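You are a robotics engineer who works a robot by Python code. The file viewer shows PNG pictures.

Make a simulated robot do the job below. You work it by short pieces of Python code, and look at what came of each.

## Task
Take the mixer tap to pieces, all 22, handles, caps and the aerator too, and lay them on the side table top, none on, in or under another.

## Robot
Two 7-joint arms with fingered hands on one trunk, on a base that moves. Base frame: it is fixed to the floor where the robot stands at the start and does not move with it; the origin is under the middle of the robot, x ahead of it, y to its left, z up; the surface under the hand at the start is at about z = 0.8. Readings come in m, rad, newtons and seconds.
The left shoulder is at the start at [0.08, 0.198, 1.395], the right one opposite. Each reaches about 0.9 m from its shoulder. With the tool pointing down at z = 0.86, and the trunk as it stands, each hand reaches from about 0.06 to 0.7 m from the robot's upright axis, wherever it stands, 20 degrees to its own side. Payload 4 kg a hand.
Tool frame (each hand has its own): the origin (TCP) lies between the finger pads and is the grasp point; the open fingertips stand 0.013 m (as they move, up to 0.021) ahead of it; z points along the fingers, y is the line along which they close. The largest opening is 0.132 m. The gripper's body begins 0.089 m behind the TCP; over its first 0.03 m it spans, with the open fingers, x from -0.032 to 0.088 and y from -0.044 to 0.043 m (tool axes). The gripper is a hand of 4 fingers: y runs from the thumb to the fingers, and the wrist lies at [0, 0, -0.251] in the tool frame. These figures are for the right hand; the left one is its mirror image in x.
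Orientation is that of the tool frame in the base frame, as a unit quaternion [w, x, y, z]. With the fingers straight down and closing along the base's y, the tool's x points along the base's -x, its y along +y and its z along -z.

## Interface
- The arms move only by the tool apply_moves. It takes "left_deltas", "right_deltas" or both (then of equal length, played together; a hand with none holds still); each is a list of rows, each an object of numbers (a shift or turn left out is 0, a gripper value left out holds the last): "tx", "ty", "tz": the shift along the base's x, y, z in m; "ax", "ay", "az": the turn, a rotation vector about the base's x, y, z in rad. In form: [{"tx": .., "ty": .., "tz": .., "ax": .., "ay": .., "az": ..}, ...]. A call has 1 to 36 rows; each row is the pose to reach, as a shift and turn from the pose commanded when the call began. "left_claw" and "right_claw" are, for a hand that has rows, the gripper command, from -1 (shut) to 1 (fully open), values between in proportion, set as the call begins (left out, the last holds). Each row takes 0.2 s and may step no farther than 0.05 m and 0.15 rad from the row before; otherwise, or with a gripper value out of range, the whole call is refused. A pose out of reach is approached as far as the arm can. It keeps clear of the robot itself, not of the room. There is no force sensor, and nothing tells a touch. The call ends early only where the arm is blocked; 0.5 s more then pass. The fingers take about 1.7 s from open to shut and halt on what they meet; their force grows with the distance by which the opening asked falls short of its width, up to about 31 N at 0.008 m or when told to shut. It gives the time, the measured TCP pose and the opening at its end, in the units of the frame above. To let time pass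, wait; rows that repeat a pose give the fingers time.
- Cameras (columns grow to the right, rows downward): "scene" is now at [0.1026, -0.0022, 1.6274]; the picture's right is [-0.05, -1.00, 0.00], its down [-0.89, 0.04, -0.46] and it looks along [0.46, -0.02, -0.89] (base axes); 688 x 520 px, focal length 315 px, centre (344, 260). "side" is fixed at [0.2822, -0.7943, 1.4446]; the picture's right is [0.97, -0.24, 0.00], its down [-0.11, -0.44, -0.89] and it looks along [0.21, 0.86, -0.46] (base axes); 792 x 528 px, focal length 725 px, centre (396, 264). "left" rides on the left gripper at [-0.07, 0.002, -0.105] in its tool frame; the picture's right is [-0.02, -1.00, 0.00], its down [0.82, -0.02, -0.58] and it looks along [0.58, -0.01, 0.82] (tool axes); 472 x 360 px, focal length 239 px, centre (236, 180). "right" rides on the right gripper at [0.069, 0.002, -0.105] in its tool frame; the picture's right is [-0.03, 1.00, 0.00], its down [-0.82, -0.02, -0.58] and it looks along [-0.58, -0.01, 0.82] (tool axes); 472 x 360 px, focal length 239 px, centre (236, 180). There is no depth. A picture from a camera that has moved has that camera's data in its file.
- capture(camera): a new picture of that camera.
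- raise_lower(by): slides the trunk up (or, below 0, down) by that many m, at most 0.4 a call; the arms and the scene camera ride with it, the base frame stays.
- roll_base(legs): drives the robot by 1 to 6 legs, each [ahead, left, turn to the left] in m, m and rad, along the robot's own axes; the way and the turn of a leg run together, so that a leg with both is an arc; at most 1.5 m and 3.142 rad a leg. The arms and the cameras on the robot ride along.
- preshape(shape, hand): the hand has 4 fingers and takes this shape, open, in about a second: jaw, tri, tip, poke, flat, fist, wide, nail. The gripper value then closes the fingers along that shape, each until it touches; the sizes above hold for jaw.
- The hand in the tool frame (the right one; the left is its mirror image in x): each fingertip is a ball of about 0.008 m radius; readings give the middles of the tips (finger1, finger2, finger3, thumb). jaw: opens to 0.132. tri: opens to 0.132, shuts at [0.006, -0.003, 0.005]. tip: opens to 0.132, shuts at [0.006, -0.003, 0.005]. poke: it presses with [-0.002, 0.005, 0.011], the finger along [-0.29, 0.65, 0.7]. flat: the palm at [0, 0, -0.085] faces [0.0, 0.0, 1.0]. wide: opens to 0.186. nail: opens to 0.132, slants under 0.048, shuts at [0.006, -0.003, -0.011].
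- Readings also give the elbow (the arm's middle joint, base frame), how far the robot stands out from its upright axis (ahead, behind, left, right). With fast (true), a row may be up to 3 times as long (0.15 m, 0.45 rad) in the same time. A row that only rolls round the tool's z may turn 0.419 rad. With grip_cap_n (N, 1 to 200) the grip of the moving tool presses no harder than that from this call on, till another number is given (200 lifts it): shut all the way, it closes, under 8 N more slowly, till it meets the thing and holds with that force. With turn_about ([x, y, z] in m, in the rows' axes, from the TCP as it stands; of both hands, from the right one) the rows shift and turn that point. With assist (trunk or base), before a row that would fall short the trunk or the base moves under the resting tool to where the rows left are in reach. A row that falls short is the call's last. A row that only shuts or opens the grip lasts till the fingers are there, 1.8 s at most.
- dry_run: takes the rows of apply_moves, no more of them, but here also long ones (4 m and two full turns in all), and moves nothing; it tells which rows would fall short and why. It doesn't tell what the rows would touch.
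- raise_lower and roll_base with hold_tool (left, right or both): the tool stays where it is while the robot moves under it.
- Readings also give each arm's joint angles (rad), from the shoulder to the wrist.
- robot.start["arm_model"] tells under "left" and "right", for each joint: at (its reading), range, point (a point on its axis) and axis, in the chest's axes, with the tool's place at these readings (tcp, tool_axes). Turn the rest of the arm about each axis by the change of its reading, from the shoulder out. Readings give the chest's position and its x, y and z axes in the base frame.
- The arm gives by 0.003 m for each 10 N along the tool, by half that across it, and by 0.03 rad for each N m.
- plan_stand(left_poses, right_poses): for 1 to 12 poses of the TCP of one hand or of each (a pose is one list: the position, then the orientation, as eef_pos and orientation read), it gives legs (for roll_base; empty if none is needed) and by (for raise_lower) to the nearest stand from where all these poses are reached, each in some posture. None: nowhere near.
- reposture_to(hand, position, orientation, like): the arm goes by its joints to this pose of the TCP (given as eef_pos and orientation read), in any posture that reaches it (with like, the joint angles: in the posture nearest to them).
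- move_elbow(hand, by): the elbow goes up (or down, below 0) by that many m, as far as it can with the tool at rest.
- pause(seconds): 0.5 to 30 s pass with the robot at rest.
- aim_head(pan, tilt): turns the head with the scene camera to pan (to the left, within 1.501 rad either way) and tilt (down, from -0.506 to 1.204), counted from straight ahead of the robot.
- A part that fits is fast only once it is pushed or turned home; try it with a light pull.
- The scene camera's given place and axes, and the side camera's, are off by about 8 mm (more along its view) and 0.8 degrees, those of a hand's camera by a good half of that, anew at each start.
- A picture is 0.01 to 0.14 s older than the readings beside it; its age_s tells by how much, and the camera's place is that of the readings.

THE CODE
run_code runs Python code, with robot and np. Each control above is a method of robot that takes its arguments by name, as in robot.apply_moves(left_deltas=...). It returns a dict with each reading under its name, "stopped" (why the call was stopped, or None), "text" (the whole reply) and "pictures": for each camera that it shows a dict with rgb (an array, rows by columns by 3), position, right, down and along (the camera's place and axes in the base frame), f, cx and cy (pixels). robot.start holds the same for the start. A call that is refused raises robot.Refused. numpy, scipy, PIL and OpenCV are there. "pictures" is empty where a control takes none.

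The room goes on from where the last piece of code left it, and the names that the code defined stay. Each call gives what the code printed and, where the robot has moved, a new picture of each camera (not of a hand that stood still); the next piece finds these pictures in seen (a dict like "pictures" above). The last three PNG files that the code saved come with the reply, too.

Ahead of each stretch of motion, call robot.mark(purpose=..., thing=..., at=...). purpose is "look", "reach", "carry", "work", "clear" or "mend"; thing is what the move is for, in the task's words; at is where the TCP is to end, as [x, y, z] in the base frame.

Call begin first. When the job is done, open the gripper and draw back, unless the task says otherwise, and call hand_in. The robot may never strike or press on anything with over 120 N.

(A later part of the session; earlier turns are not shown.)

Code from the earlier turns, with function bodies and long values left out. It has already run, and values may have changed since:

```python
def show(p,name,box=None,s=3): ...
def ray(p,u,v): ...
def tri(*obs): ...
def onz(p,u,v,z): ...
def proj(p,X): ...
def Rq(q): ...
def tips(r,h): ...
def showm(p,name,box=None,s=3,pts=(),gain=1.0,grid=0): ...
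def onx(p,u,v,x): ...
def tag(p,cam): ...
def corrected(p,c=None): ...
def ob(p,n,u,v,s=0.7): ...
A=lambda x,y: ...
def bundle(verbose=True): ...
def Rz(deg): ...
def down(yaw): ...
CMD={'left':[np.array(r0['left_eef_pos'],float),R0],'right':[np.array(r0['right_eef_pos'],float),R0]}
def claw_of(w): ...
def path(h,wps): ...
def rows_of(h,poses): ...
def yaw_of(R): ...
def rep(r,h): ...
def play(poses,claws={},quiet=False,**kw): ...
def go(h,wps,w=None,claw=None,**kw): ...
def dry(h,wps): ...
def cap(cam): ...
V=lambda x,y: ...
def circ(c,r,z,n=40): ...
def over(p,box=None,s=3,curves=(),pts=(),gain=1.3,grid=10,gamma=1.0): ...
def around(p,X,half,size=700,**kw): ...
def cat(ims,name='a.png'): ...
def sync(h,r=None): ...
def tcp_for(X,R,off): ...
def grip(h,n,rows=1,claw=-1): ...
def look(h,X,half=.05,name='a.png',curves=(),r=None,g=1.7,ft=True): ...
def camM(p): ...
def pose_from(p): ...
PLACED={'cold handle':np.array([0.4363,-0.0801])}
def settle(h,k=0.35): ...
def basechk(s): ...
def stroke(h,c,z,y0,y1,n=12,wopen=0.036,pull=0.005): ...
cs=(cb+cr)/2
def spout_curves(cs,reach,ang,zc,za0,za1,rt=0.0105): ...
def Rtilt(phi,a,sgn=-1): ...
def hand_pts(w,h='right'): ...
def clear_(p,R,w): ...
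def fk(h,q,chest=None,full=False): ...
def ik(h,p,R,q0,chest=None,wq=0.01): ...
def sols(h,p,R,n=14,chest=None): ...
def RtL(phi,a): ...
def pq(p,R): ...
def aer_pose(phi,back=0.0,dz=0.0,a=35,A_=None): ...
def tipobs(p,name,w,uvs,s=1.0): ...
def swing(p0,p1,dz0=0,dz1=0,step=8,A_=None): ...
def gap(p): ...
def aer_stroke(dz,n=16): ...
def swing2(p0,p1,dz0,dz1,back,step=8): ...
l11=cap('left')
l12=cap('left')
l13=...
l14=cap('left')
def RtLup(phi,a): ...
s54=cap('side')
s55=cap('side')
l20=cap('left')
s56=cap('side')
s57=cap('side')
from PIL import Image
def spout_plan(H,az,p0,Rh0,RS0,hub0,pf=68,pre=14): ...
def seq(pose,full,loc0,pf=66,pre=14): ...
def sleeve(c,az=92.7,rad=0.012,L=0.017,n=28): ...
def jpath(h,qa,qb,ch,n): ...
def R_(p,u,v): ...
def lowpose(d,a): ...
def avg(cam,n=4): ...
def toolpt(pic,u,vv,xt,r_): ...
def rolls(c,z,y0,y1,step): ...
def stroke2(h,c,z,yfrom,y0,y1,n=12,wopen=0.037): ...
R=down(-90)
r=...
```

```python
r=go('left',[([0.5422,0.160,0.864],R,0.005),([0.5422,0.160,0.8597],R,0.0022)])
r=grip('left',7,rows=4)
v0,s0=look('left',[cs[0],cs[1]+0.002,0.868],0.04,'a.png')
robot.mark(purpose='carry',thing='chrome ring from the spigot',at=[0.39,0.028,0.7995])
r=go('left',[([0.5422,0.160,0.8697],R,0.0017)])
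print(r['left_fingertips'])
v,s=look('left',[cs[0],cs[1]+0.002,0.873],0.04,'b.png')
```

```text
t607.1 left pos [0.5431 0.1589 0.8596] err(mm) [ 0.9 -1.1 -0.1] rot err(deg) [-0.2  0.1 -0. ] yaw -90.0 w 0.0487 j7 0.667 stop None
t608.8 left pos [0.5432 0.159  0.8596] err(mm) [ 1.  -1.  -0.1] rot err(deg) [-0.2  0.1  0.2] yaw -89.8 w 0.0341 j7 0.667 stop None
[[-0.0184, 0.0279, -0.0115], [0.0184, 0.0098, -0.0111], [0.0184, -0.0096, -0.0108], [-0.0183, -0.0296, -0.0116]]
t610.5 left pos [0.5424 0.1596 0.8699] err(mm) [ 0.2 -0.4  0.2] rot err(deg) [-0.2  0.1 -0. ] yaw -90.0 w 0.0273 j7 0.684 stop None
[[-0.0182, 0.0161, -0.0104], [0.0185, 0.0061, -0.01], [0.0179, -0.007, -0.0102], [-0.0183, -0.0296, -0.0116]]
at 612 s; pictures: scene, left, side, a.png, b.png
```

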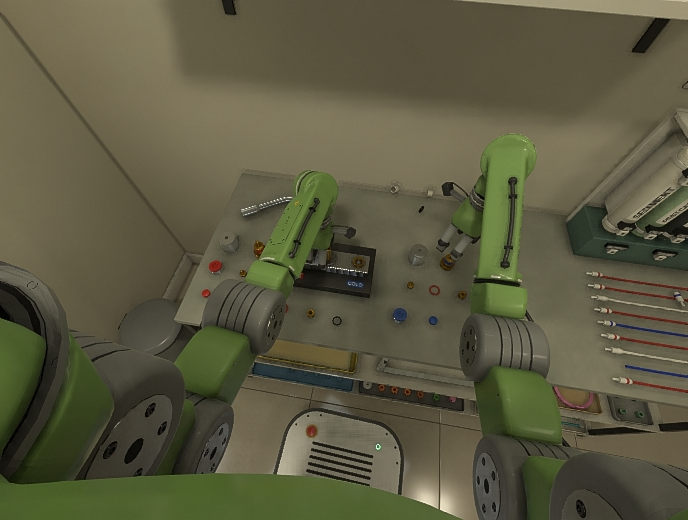

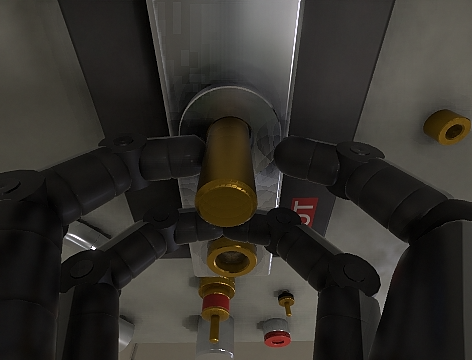

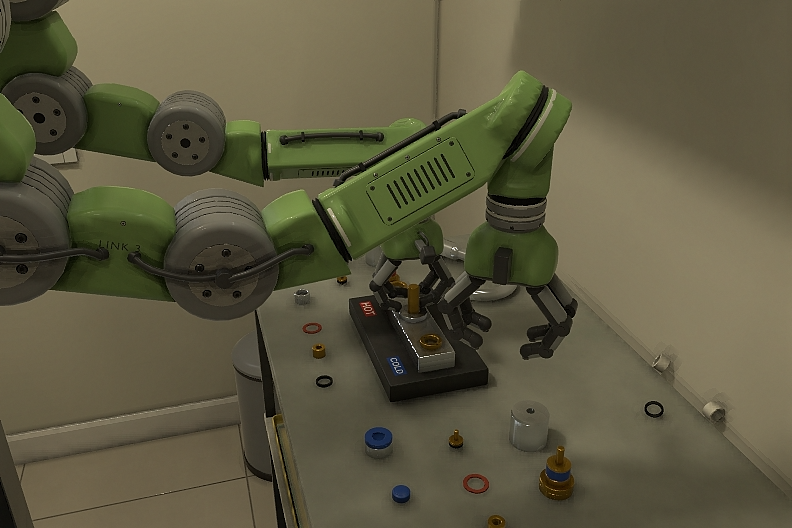

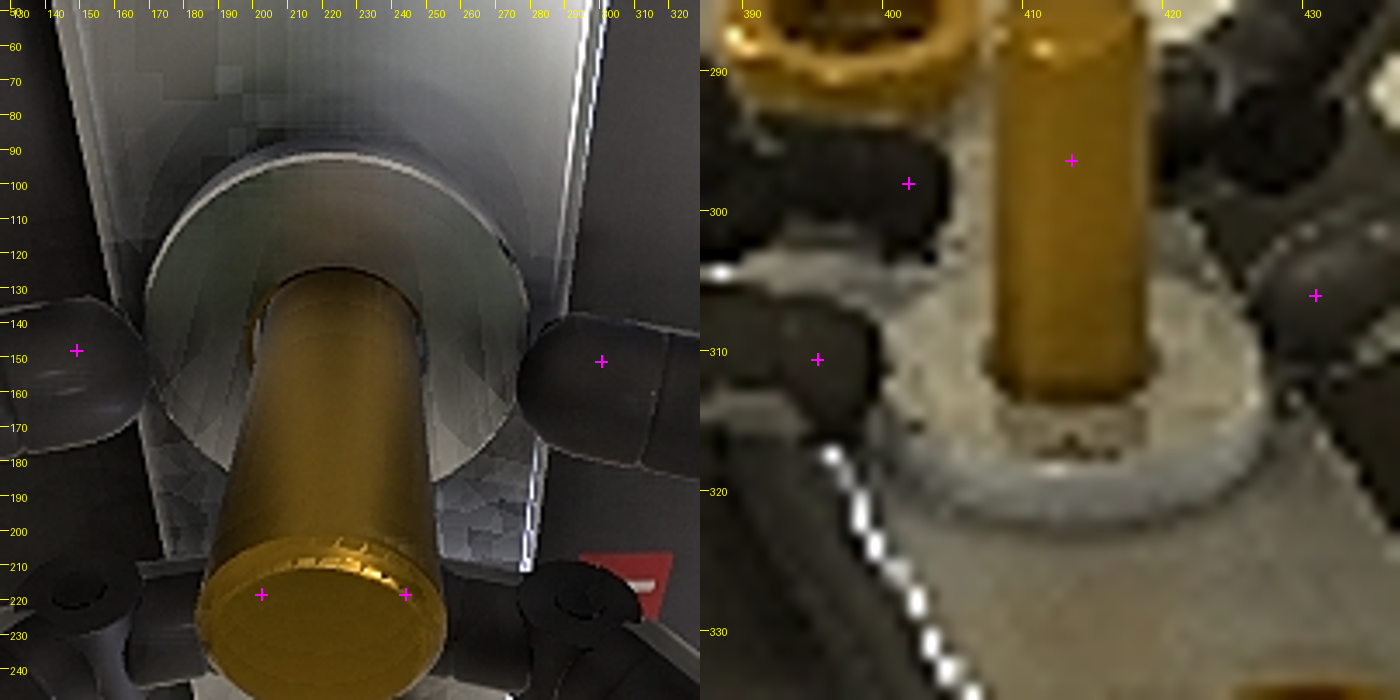

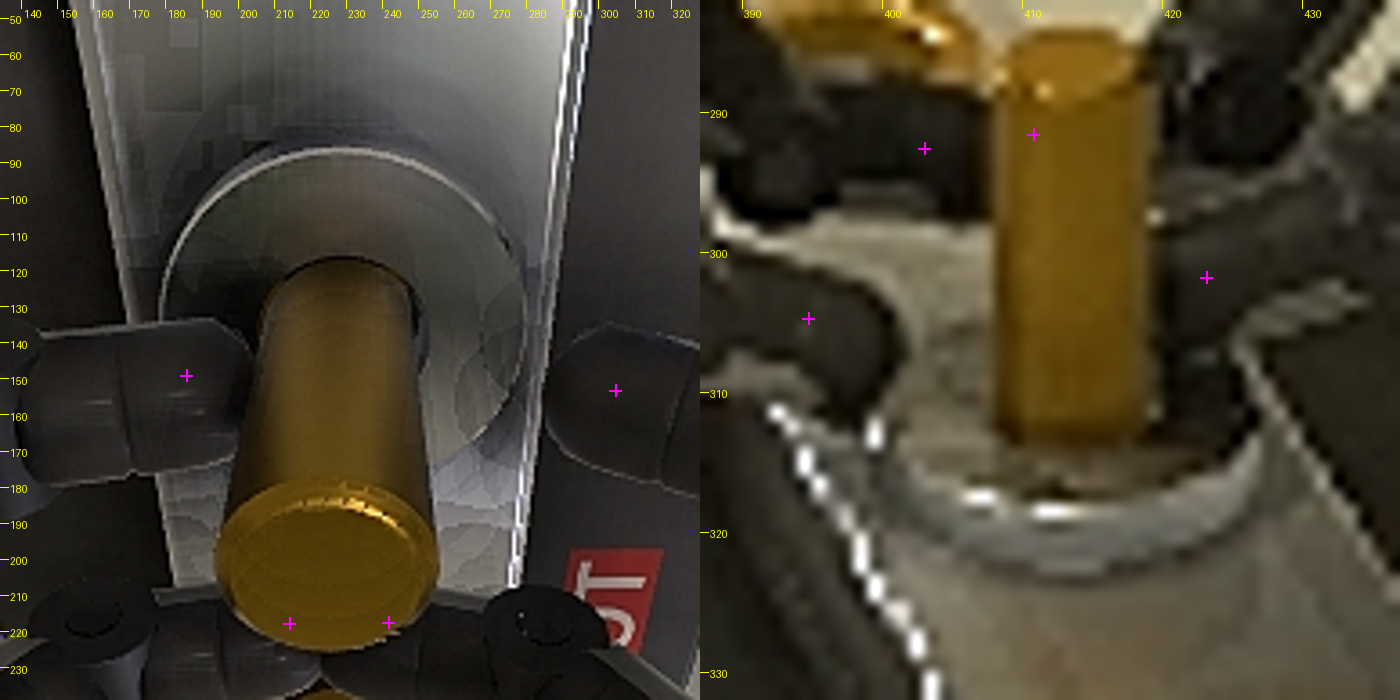

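```python
robot.mark(purpose='mend',thing='chrome ring from the spigot',at=[0.5422,0.142,0.8597])
r=play({'left':[tuple(CMD['left'])]},{'left':claw_of(0.046)},quiet=True)
r=go('left',[([0.5420,0.142,0.869],R,0.01),([0.5420,0.142,0.8597],R,0.0035)])
print(r['left_fingertips'])
r=grip('left',10,rows=4)
v0,s0=look('left',[cs[0],cs[1]+0.002,0.868],0.04,'a.png')
```

```text
t615.0 left pos [0.5414 0.1408 0.8589] err(mm) [-0.6 -1.2 -0.8] rot err(deg) [-0.2  0.1  0.2] yaw -89.8 w 0.0475 j7 0.705 stop None
[[-0.018, 0.0309, -0.0105], [0.0178, 0.0313, -0.011], [0.0177, -0.0308, -0.0096], [-0.0184, -0.0311, -0.0106]]
t617.2 left pos [0.5425 0.1412 0.8603] err(mm) [ 0.5 -0.8  0.6] rot err(deg) [-0.2  0.1  0.2] yaw -89.8 w 0.0256 j7 0.705 stop None
[[-0.0178, 0.0207, -0.0106], [0.0179, 0.0203, -0.0111], [0.0186, -0.0205, -0.0102], [-0.0185, -0.0236, -0.0108]]
at 617 s; pictures: scene, left, side, a.png
```

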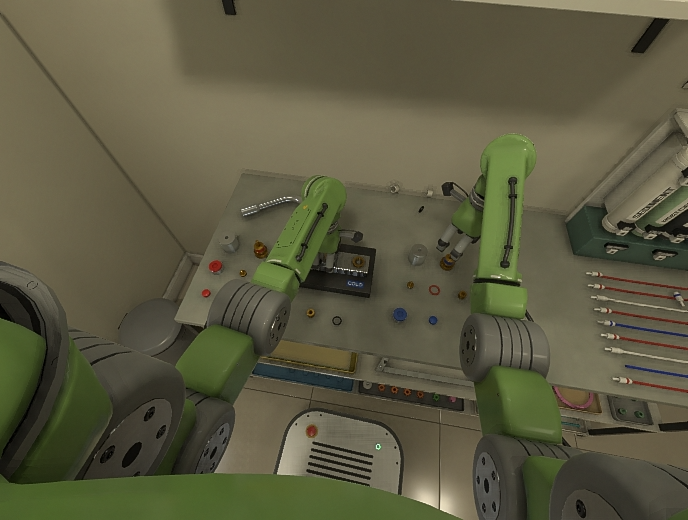

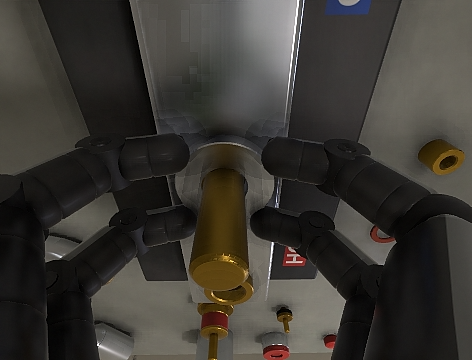

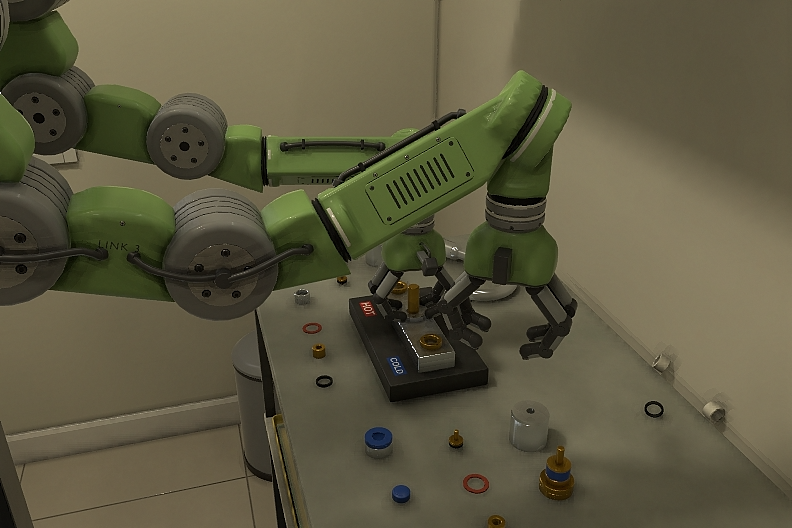

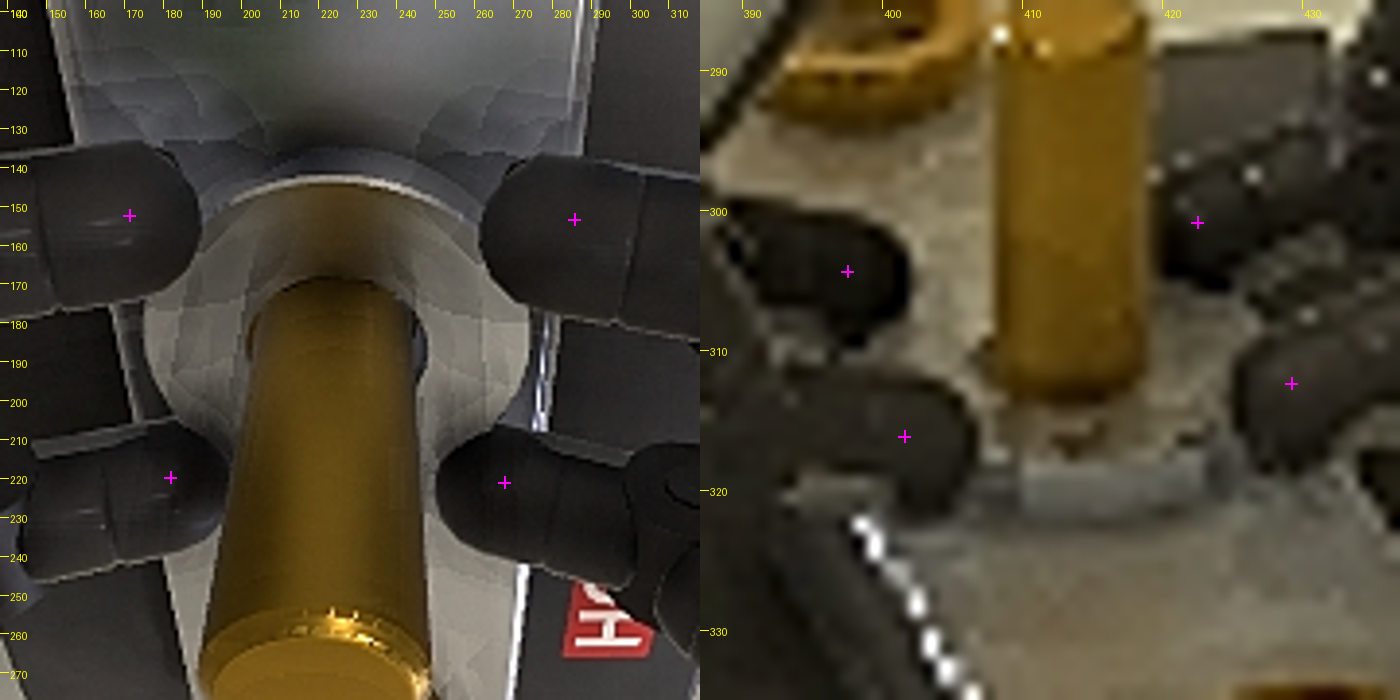

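```python
robot.mark(purpose='carry',thing='chrome ring from the spigot',at=[0.39,0.01,0.7995])
r=go('left',[([0.5420,0.142,0.8697],R,0.0017)])
print(r['left_fingertips'])
v,s=look('left',[cs[0],cs[1]+0.002,0.873],0.04,'b.png')
```

```text
t618.6 left pos [0.5433 0.1422 0.8682] err(mm) [ 1.3  0.2 -1.5] rot err(deg) [-0.2  0.1 -0.1] yaw -90.1 w 0.0254 j7 0.717 stop None
[[-0.0178, 0.0207, -0.0106], [0.0179, 0.0203, -0.0111], [0.0186, -0.0205, -0.0102], [-0.0185, -0.0236, -0.0108]]
at 619 s; pictures: scene, left, side, b.png
```

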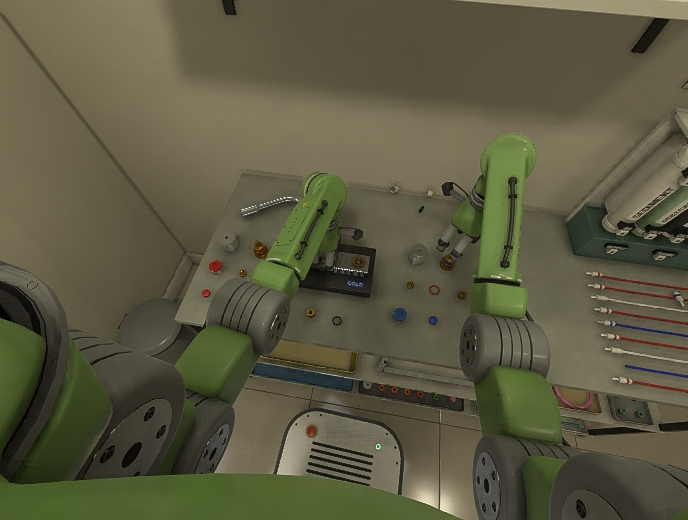

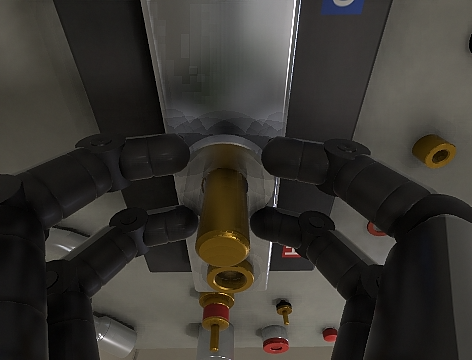

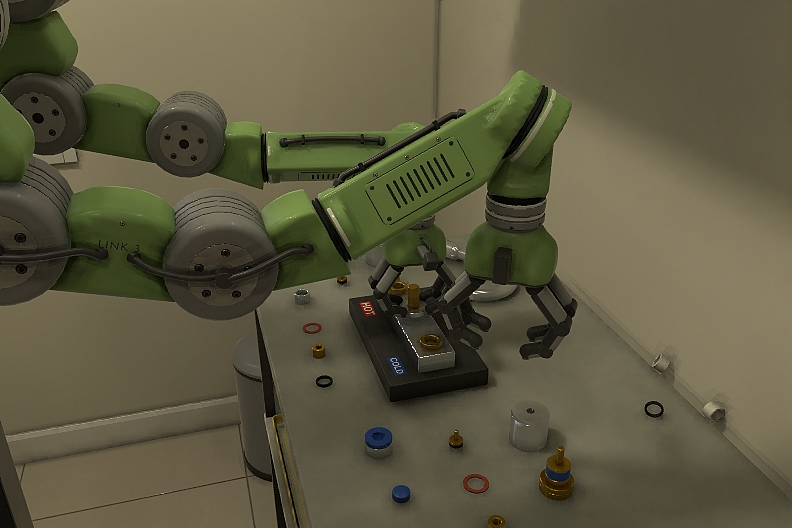

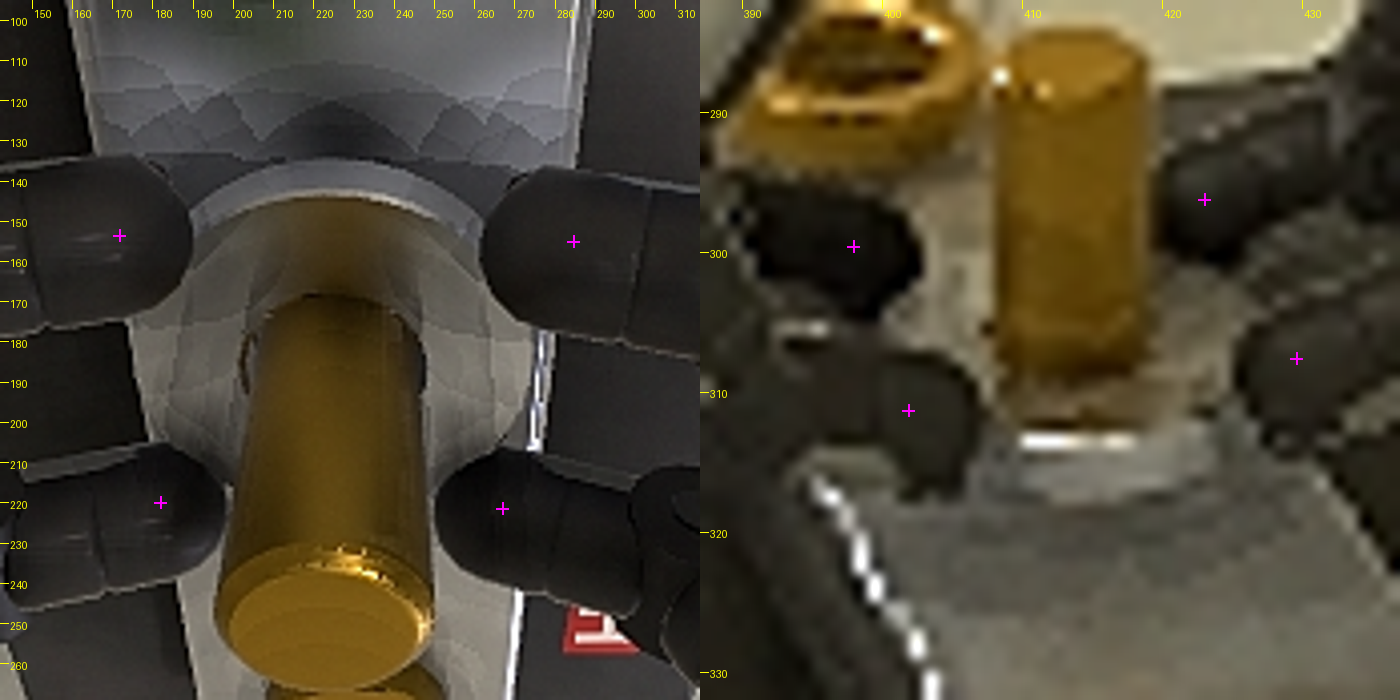

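```python
r=go('left',[([0.5420,0.142,0.924],R,0.004)])
print(r['left_fingertips'])
v,s=look('left',[cs[0],cs[1]+0.002,0.90],0.055,'b.png')
```

```text
t621.9 left pos [0.542  0.1406 0.923 ] err(mm) [ 0.  -1.4 -1. ] rot err(deg) [-0.3  0.2 -0.1] yaw -90.1 w 0.0249 j7 0.799 stop None
[[-0.0178, 0.0207, -0.0106], [0.0179, 0.0203, -0.0111], [0.0186, -0.0205, -0.0102], [-0.0185, -0.0236, -0.0108]]
at 622 s; pictures: scene, left, side, b.png
```

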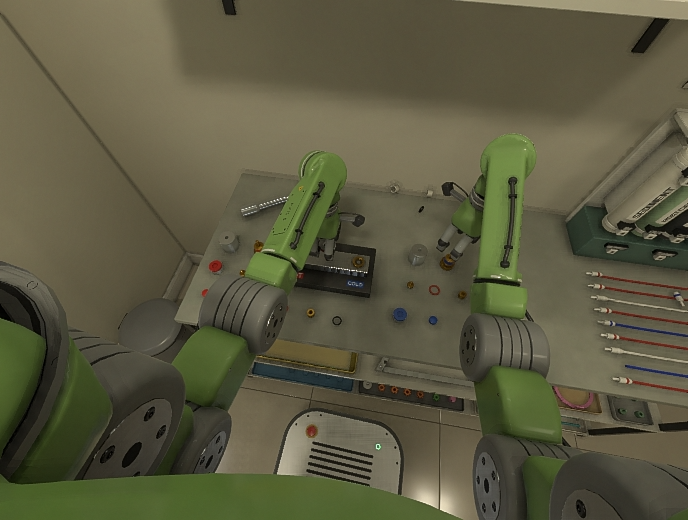

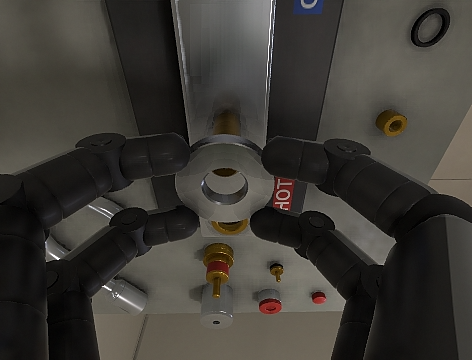

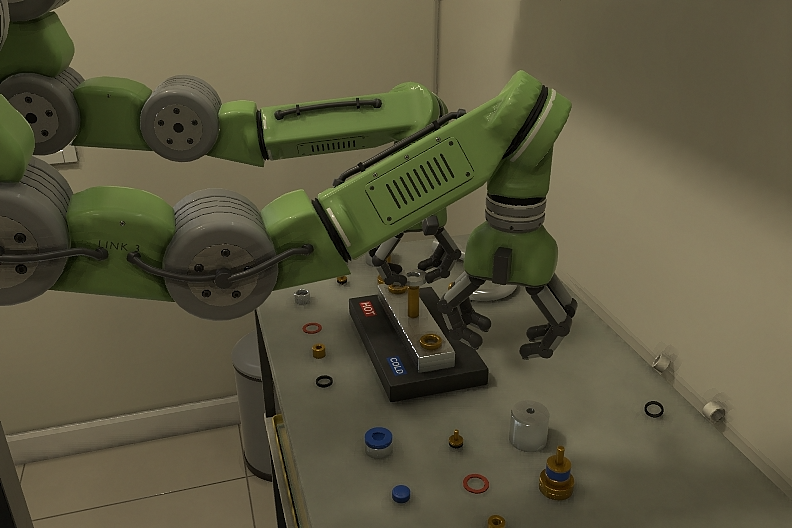

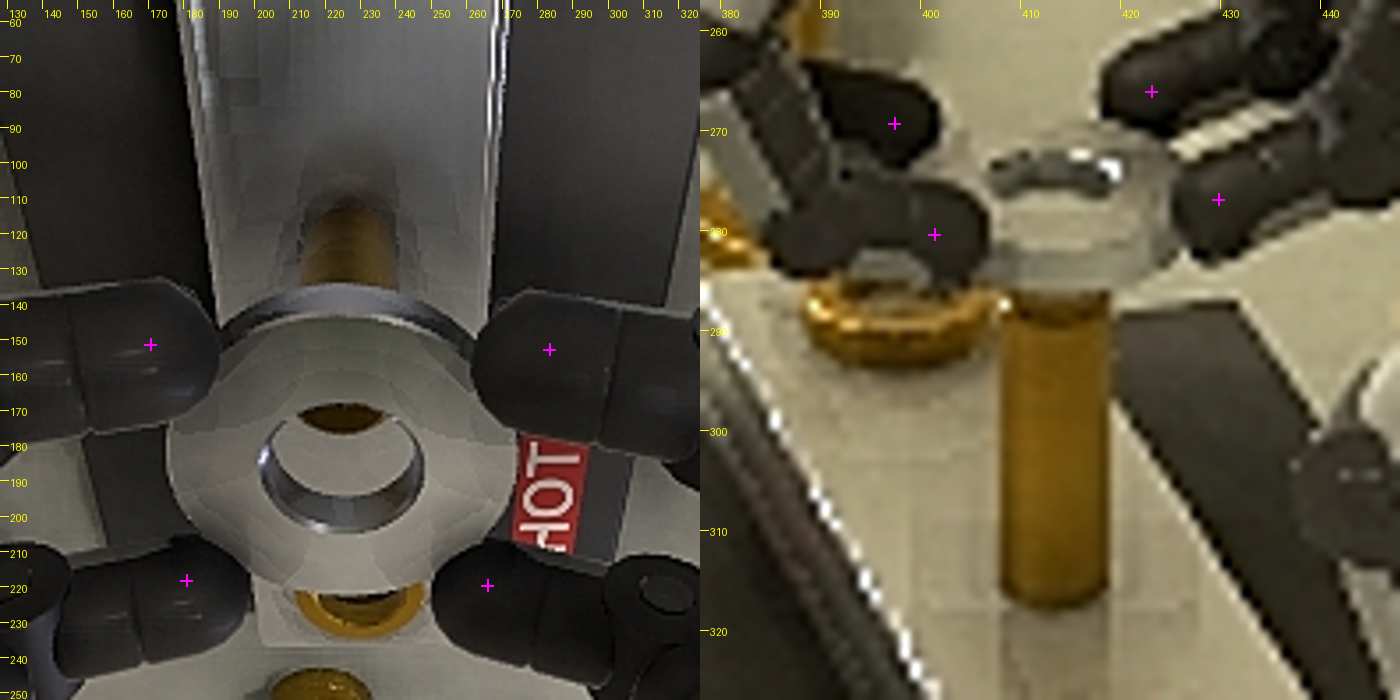

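```python
r=go('left',[([0.532,0.137,0.93],R,0.012),([0.46,0.08,0.905],R,0.03),([0.397,0.025,0.86],R,0.03),([0.388,0.018,0.82],R,0.02),([0.388,0.018,0.805],R,0.008),([0.388,0.018,0.8],R,0.003)])
print(r['left_fingertips'])
v,s=look('left',[0.388,0.018,0.803],0.05,'b.png')
```

```text
t625.6 left pos [0.3895 0.0184 0.8008] err(mm) [1.5 0.4 0.8] rot err(deg) [-0.3  0.2 -0.1] yaw -90.1 w 0.0248 j7 1.031 stop None
[[-0.0181, 0.0211, -0.0117], [0.0178, 0.019, -0.0109], [0.0186, -0.0205, -0.0102], [-0.0191, -0.0233, -0.0104]]
at 626 s; pictures: scene, left, side, b.png
```

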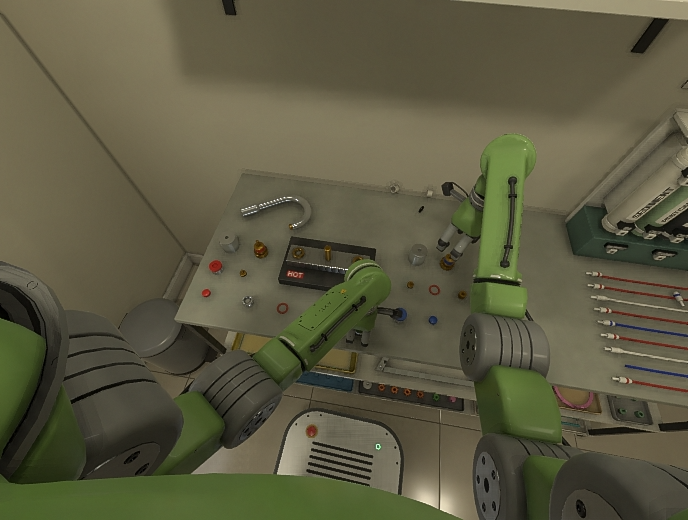

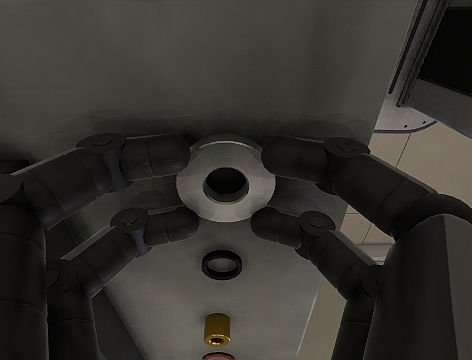

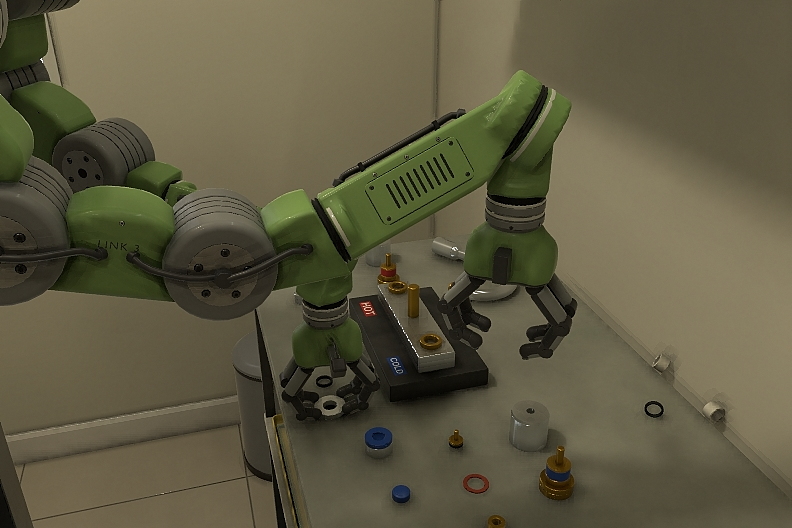

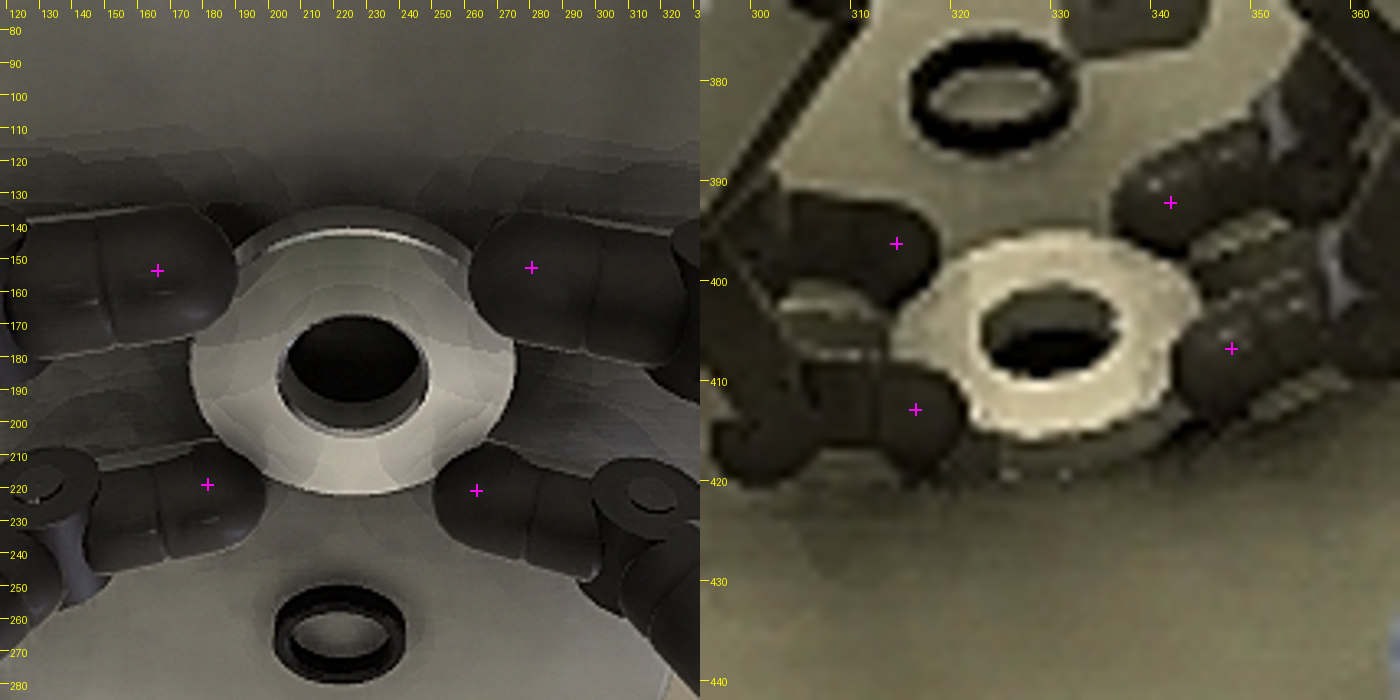

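```python
PLACED['chrome ring']=(0.388,0.018)
robot.mark(purpose='clear',thing='chrome ring',at=[0.39,0.05,0.90])
r=play({'left':[tuple(CMD['left'])]},{'left':claw_of(0.044)},quiet=True)
r=go('left',[([0.388,0.018,0.818],R,0.01),([0.39,0.03,0.87],R,0.04),([0.39,0.08,0.91],R,0.04)])
pics={k:v for k,v in globals().items() if isinstance(v,dict) and 'rgb' in v}
print([(k,v.get('cam'),np.round(v['position'],3).tolist()) for k,v in pics.items()])
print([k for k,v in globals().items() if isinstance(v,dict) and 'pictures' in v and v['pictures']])
import os;print(os.getcwd(),os.listdir('.'))
```

```text
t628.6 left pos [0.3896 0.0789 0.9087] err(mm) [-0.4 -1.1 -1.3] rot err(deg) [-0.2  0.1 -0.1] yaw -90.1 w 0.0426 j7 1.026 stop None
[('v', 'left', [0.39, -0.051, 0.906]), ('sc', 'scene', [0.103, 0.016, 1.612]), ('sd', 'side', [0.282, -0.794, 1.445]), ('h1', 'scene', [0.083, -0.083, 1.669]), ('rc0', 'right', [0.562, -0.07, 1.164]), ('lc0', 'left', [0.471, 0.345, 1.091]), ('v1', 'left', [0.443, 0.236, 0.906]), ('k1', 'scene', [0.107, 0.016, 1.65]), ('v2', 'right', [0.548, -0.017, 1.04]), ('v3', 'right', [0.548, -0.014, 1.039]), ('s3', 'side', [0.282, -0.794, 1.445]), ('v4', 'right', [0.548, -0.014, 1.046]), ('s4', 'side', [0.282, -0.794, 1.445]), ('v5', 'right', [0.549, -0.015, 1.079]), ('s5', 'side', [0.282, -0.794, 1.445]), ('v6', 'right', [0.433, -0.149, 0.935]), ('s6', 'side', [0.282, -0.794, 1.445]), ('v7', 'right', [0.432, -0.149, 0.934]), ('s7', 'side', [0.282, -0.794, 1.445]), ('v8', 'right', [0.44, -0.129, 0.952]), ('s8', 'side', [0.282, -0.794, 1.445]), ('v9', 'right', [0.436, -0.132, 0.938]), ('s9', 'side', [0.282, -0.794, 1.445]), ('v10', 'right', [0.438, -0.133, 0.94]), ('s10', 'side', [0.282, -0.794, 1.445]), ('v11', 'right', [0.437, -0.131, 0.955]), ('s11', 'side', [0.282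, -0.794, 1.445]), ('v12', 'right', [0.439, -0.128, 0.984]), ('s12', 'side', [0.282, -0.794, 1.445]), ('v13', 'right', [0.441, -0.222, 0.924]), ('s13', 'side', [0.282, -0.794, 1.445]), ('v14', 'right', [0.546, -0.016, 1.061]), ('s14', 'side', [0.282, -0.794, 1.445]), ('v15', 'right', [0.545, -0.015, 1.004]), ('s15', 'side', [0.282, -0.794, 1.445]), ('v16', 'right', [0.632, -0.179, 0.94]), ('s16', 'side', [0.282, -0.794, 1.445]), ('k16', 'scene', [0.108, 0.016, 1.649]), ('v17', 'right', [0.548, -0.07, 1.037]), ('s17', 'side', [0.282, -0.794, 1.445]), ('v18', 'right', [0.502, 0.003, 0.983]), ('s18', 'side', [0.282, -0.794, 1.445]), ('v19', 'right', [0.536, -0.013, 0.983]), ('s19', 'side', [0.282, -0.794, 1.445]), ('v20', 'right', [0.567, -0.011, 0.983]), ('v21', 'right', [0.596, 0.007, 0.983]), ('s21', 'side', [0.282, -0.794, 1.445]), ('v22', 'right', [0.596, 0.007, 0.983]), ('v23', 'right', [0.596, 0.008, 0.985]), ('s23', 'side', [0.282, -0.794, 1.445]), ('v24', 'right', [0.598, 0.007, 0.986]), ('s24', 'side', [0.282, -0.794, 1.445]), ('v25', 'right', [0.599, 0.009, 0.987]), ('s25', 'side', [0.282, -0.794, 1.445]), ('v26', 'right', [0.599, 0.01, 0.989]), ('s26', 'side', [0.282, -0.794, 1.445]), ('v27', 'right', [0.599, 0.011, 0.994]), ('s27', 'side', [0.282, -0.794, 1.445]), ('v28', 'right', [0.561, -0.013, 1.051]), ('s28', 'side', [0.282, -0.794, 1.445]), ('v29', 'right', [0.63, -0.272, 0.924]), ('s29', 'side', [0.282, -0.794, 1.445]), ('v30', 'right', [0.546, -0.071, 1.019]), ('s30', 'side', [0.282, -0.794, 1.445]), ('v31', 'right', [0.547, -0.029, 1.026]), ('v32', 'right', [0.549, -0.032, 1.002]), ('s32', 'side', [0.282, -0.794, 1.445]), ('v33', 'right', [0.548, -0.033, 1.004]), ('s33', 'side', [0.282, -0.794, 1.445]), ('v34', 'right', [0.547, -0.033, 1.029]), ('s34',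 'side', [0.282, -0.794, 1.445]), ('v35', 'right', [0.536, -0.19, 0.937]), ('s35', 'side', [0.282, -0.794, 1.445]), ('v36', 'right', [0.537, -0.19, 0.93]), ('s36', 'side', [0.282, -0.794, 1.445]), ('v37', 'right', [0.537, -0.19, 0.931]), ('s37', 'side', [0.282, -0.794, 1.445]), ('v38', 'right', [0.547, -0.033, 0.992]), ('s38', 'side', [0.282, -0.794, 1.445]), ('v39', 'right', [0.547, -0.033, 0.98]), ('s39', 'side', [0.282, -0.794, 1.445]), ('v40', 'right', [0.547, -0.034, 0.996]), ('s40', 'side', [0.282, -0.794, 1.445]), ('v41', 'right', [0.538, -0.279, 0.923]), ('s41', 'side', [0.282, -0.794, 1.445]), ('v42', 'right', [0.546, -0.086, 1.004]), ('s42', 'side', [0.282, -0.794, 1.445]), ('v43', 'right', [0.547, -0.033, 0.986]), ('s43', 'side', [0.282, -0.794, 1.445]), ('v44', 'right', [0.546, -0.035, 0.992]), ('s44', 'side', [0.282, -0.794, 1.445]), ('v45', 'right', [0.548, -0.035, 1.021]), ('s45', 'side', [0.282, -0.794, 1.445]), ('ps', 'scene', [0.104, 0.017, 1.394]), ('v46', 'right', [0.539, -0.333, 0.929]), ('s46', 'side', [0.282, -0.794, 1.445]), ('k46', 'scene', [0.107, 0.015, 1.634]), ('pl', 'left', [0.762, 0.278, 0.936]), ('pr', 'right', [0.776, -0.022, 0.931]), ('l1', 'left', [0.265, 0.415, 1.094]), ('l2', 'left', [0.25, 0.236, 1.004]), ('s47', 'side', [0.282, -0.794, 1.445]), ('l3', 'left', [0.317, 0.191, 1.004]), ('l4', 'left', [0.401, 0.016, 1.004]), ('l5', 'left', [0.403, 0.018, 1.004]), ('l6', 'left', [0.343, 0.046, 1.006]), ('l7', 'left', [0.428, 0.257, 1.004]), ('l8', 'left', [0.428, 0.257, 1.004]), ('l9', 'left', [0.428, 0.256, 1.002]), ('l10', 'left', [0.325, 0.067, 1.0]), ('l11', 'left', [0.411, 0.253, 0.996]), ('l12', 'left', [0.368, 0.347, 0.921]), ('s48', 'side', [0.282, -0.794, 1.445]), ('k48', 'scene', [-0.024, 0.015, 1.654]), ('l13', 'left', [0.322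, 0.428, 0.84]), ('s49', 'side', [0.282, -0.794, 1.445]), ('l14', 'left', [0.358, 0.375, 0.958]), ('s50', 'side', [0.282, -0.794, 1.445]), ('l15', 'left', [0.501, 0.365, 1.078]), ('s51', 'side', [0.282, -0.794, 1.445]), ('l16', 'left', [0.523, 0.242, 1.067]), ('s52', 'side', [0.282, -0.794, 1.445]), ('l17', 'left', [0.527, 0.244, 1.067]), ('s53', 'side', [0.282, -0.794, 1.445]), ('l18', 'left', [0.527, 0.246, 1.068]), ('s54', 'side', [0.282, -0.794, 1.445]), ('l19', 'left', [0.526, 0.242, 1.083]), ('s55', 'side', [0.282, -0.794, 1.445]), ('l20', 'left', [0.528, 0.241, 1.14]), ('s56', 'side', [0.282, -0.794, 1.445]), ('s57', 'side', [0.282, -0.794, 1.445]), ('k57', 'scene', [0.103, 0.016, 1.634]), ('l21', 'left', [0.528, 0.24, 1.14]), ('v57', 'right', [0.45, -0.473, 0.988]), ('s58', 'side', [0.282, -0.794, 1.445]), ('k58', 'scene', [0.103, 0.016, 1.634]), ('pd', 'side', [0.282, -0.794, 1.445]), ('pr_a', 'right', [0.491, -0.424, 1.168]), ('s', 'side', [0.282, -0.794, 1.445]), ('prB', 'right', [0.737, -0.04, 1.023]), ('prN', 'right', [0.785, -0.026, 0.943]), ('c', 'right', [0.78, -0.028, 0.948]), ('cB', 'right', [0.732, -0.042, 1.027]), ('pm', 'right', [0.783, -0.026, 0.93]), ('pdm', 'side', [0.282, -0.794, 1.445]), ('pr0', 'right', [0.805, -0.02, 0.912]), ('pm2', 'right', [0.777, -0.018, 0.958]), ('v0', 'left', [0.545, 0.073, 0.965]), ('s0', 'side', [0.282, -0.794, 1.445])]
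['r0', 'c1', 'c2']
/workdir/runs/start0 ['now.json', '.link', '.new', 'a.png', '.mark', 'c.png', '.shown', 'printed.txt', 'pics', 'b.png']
at 629 s; pictures: scene, left, side
```

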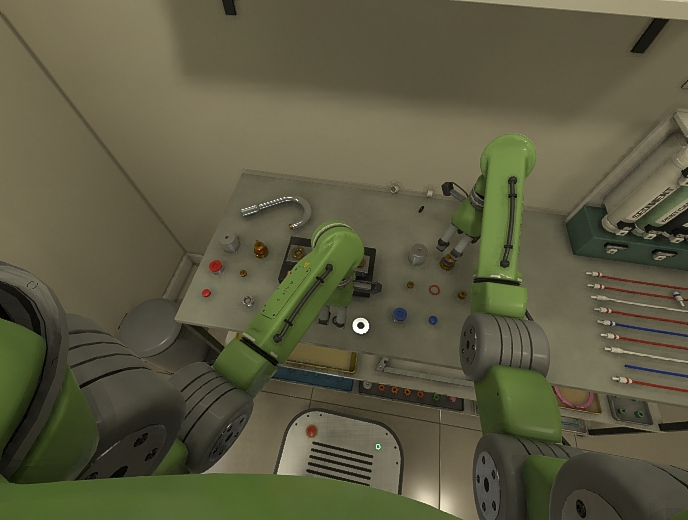

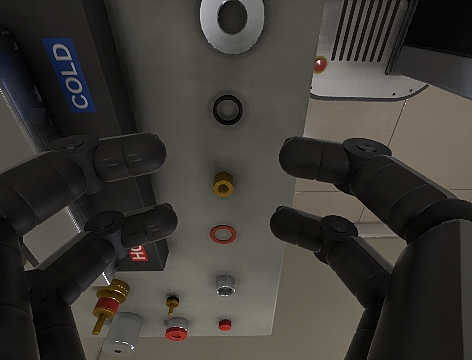

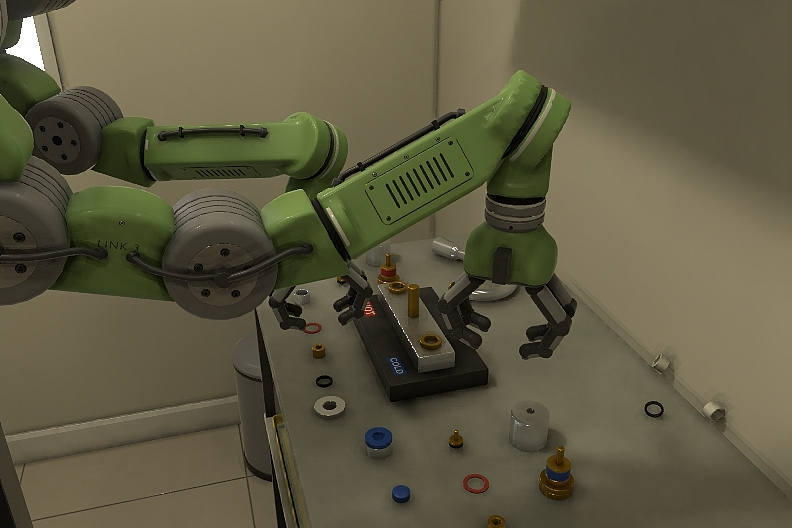

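```python
def big(p,s=1.5,g=1.3):
    return Image.fromarray(np.clip(p['rgb']*g,0,255).astype(np.uint8)).resize((int(p['rgb'].shape[1]*s),int(p['rgb'].shape[0]*s)),Image.LANCZOS)
cat([big(l11),big(l12)],'a.png')
cat([big(l13),big(l14)],'b.png')
cat([over(p_,(330,60,560,360),2.3,gain=1.4) for p_ in (s54,s55,s56)],'c.png')
```

```text
at 629 s; pictures: a.png, b.png, c.png
```

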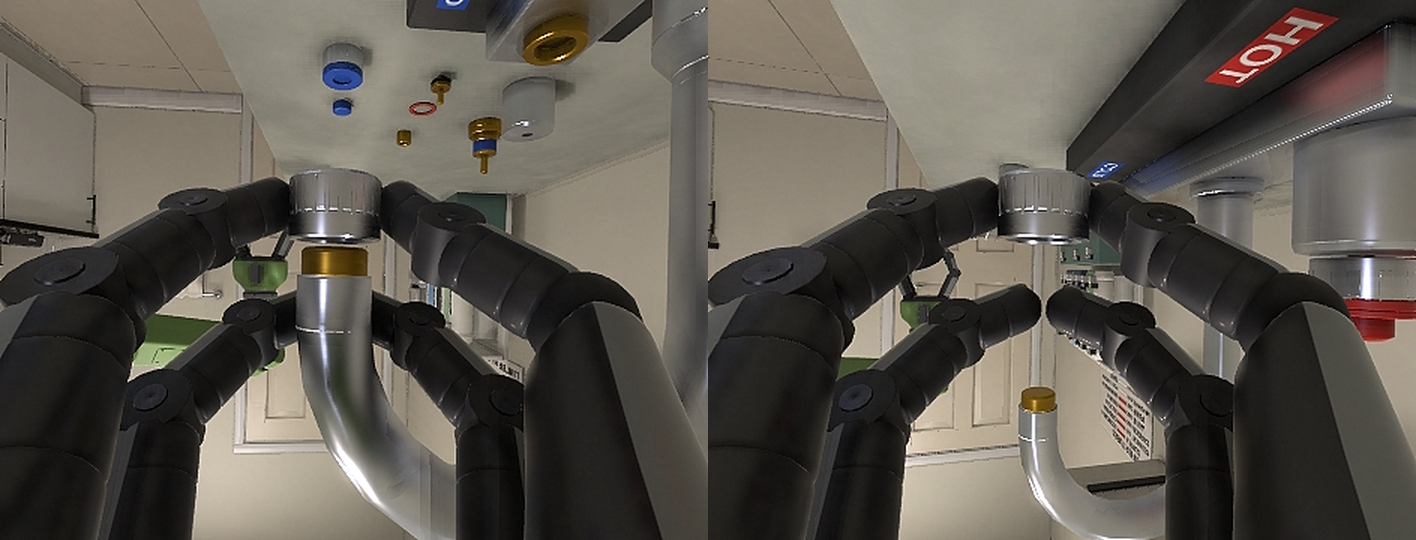

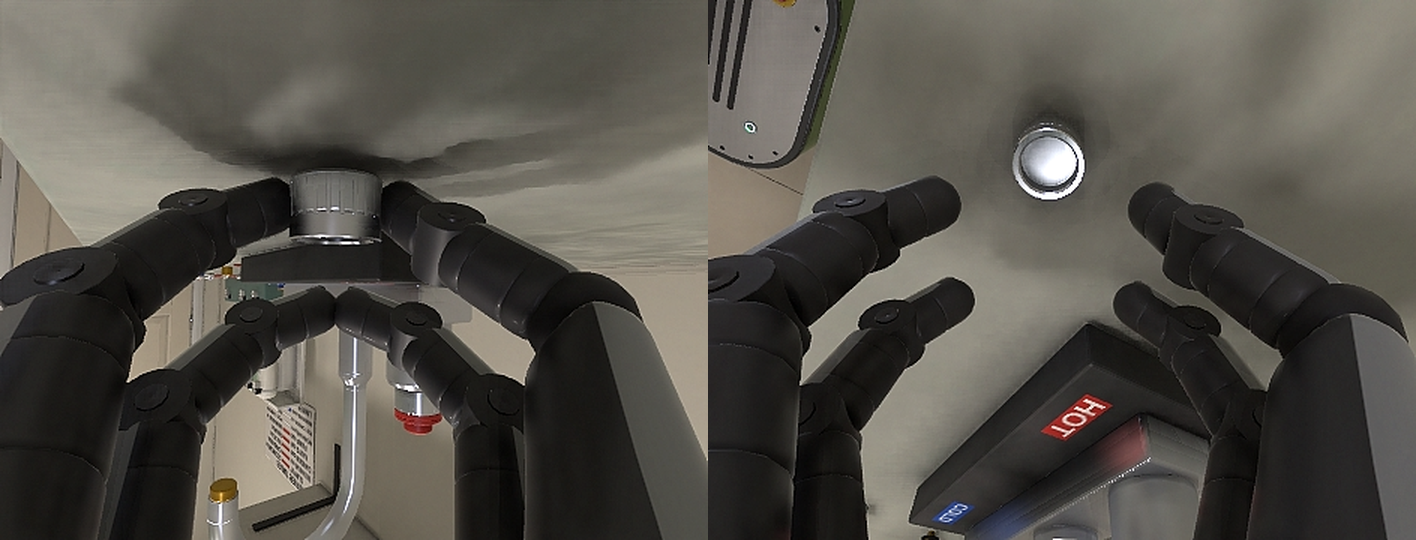

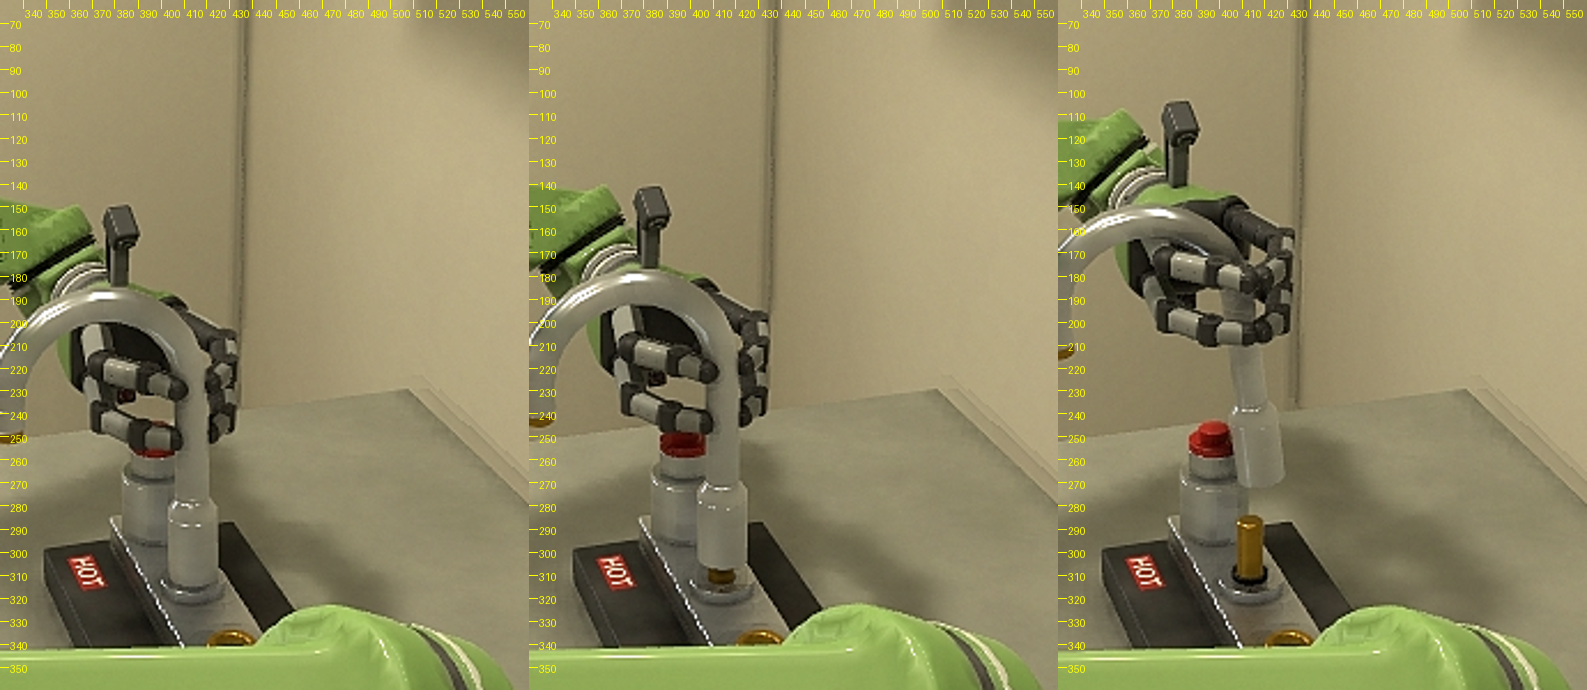

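```python
big(s56,2,1.4).save('a.png');big(s57,2,1.4).save('b.png')
cat([over(l14,(195,75,260,140),10,gain=1.0),big(l20,1.8,1.5)],'c.png')
```

```text
at 629 s; pictures: a.png, b.png, c.png
```

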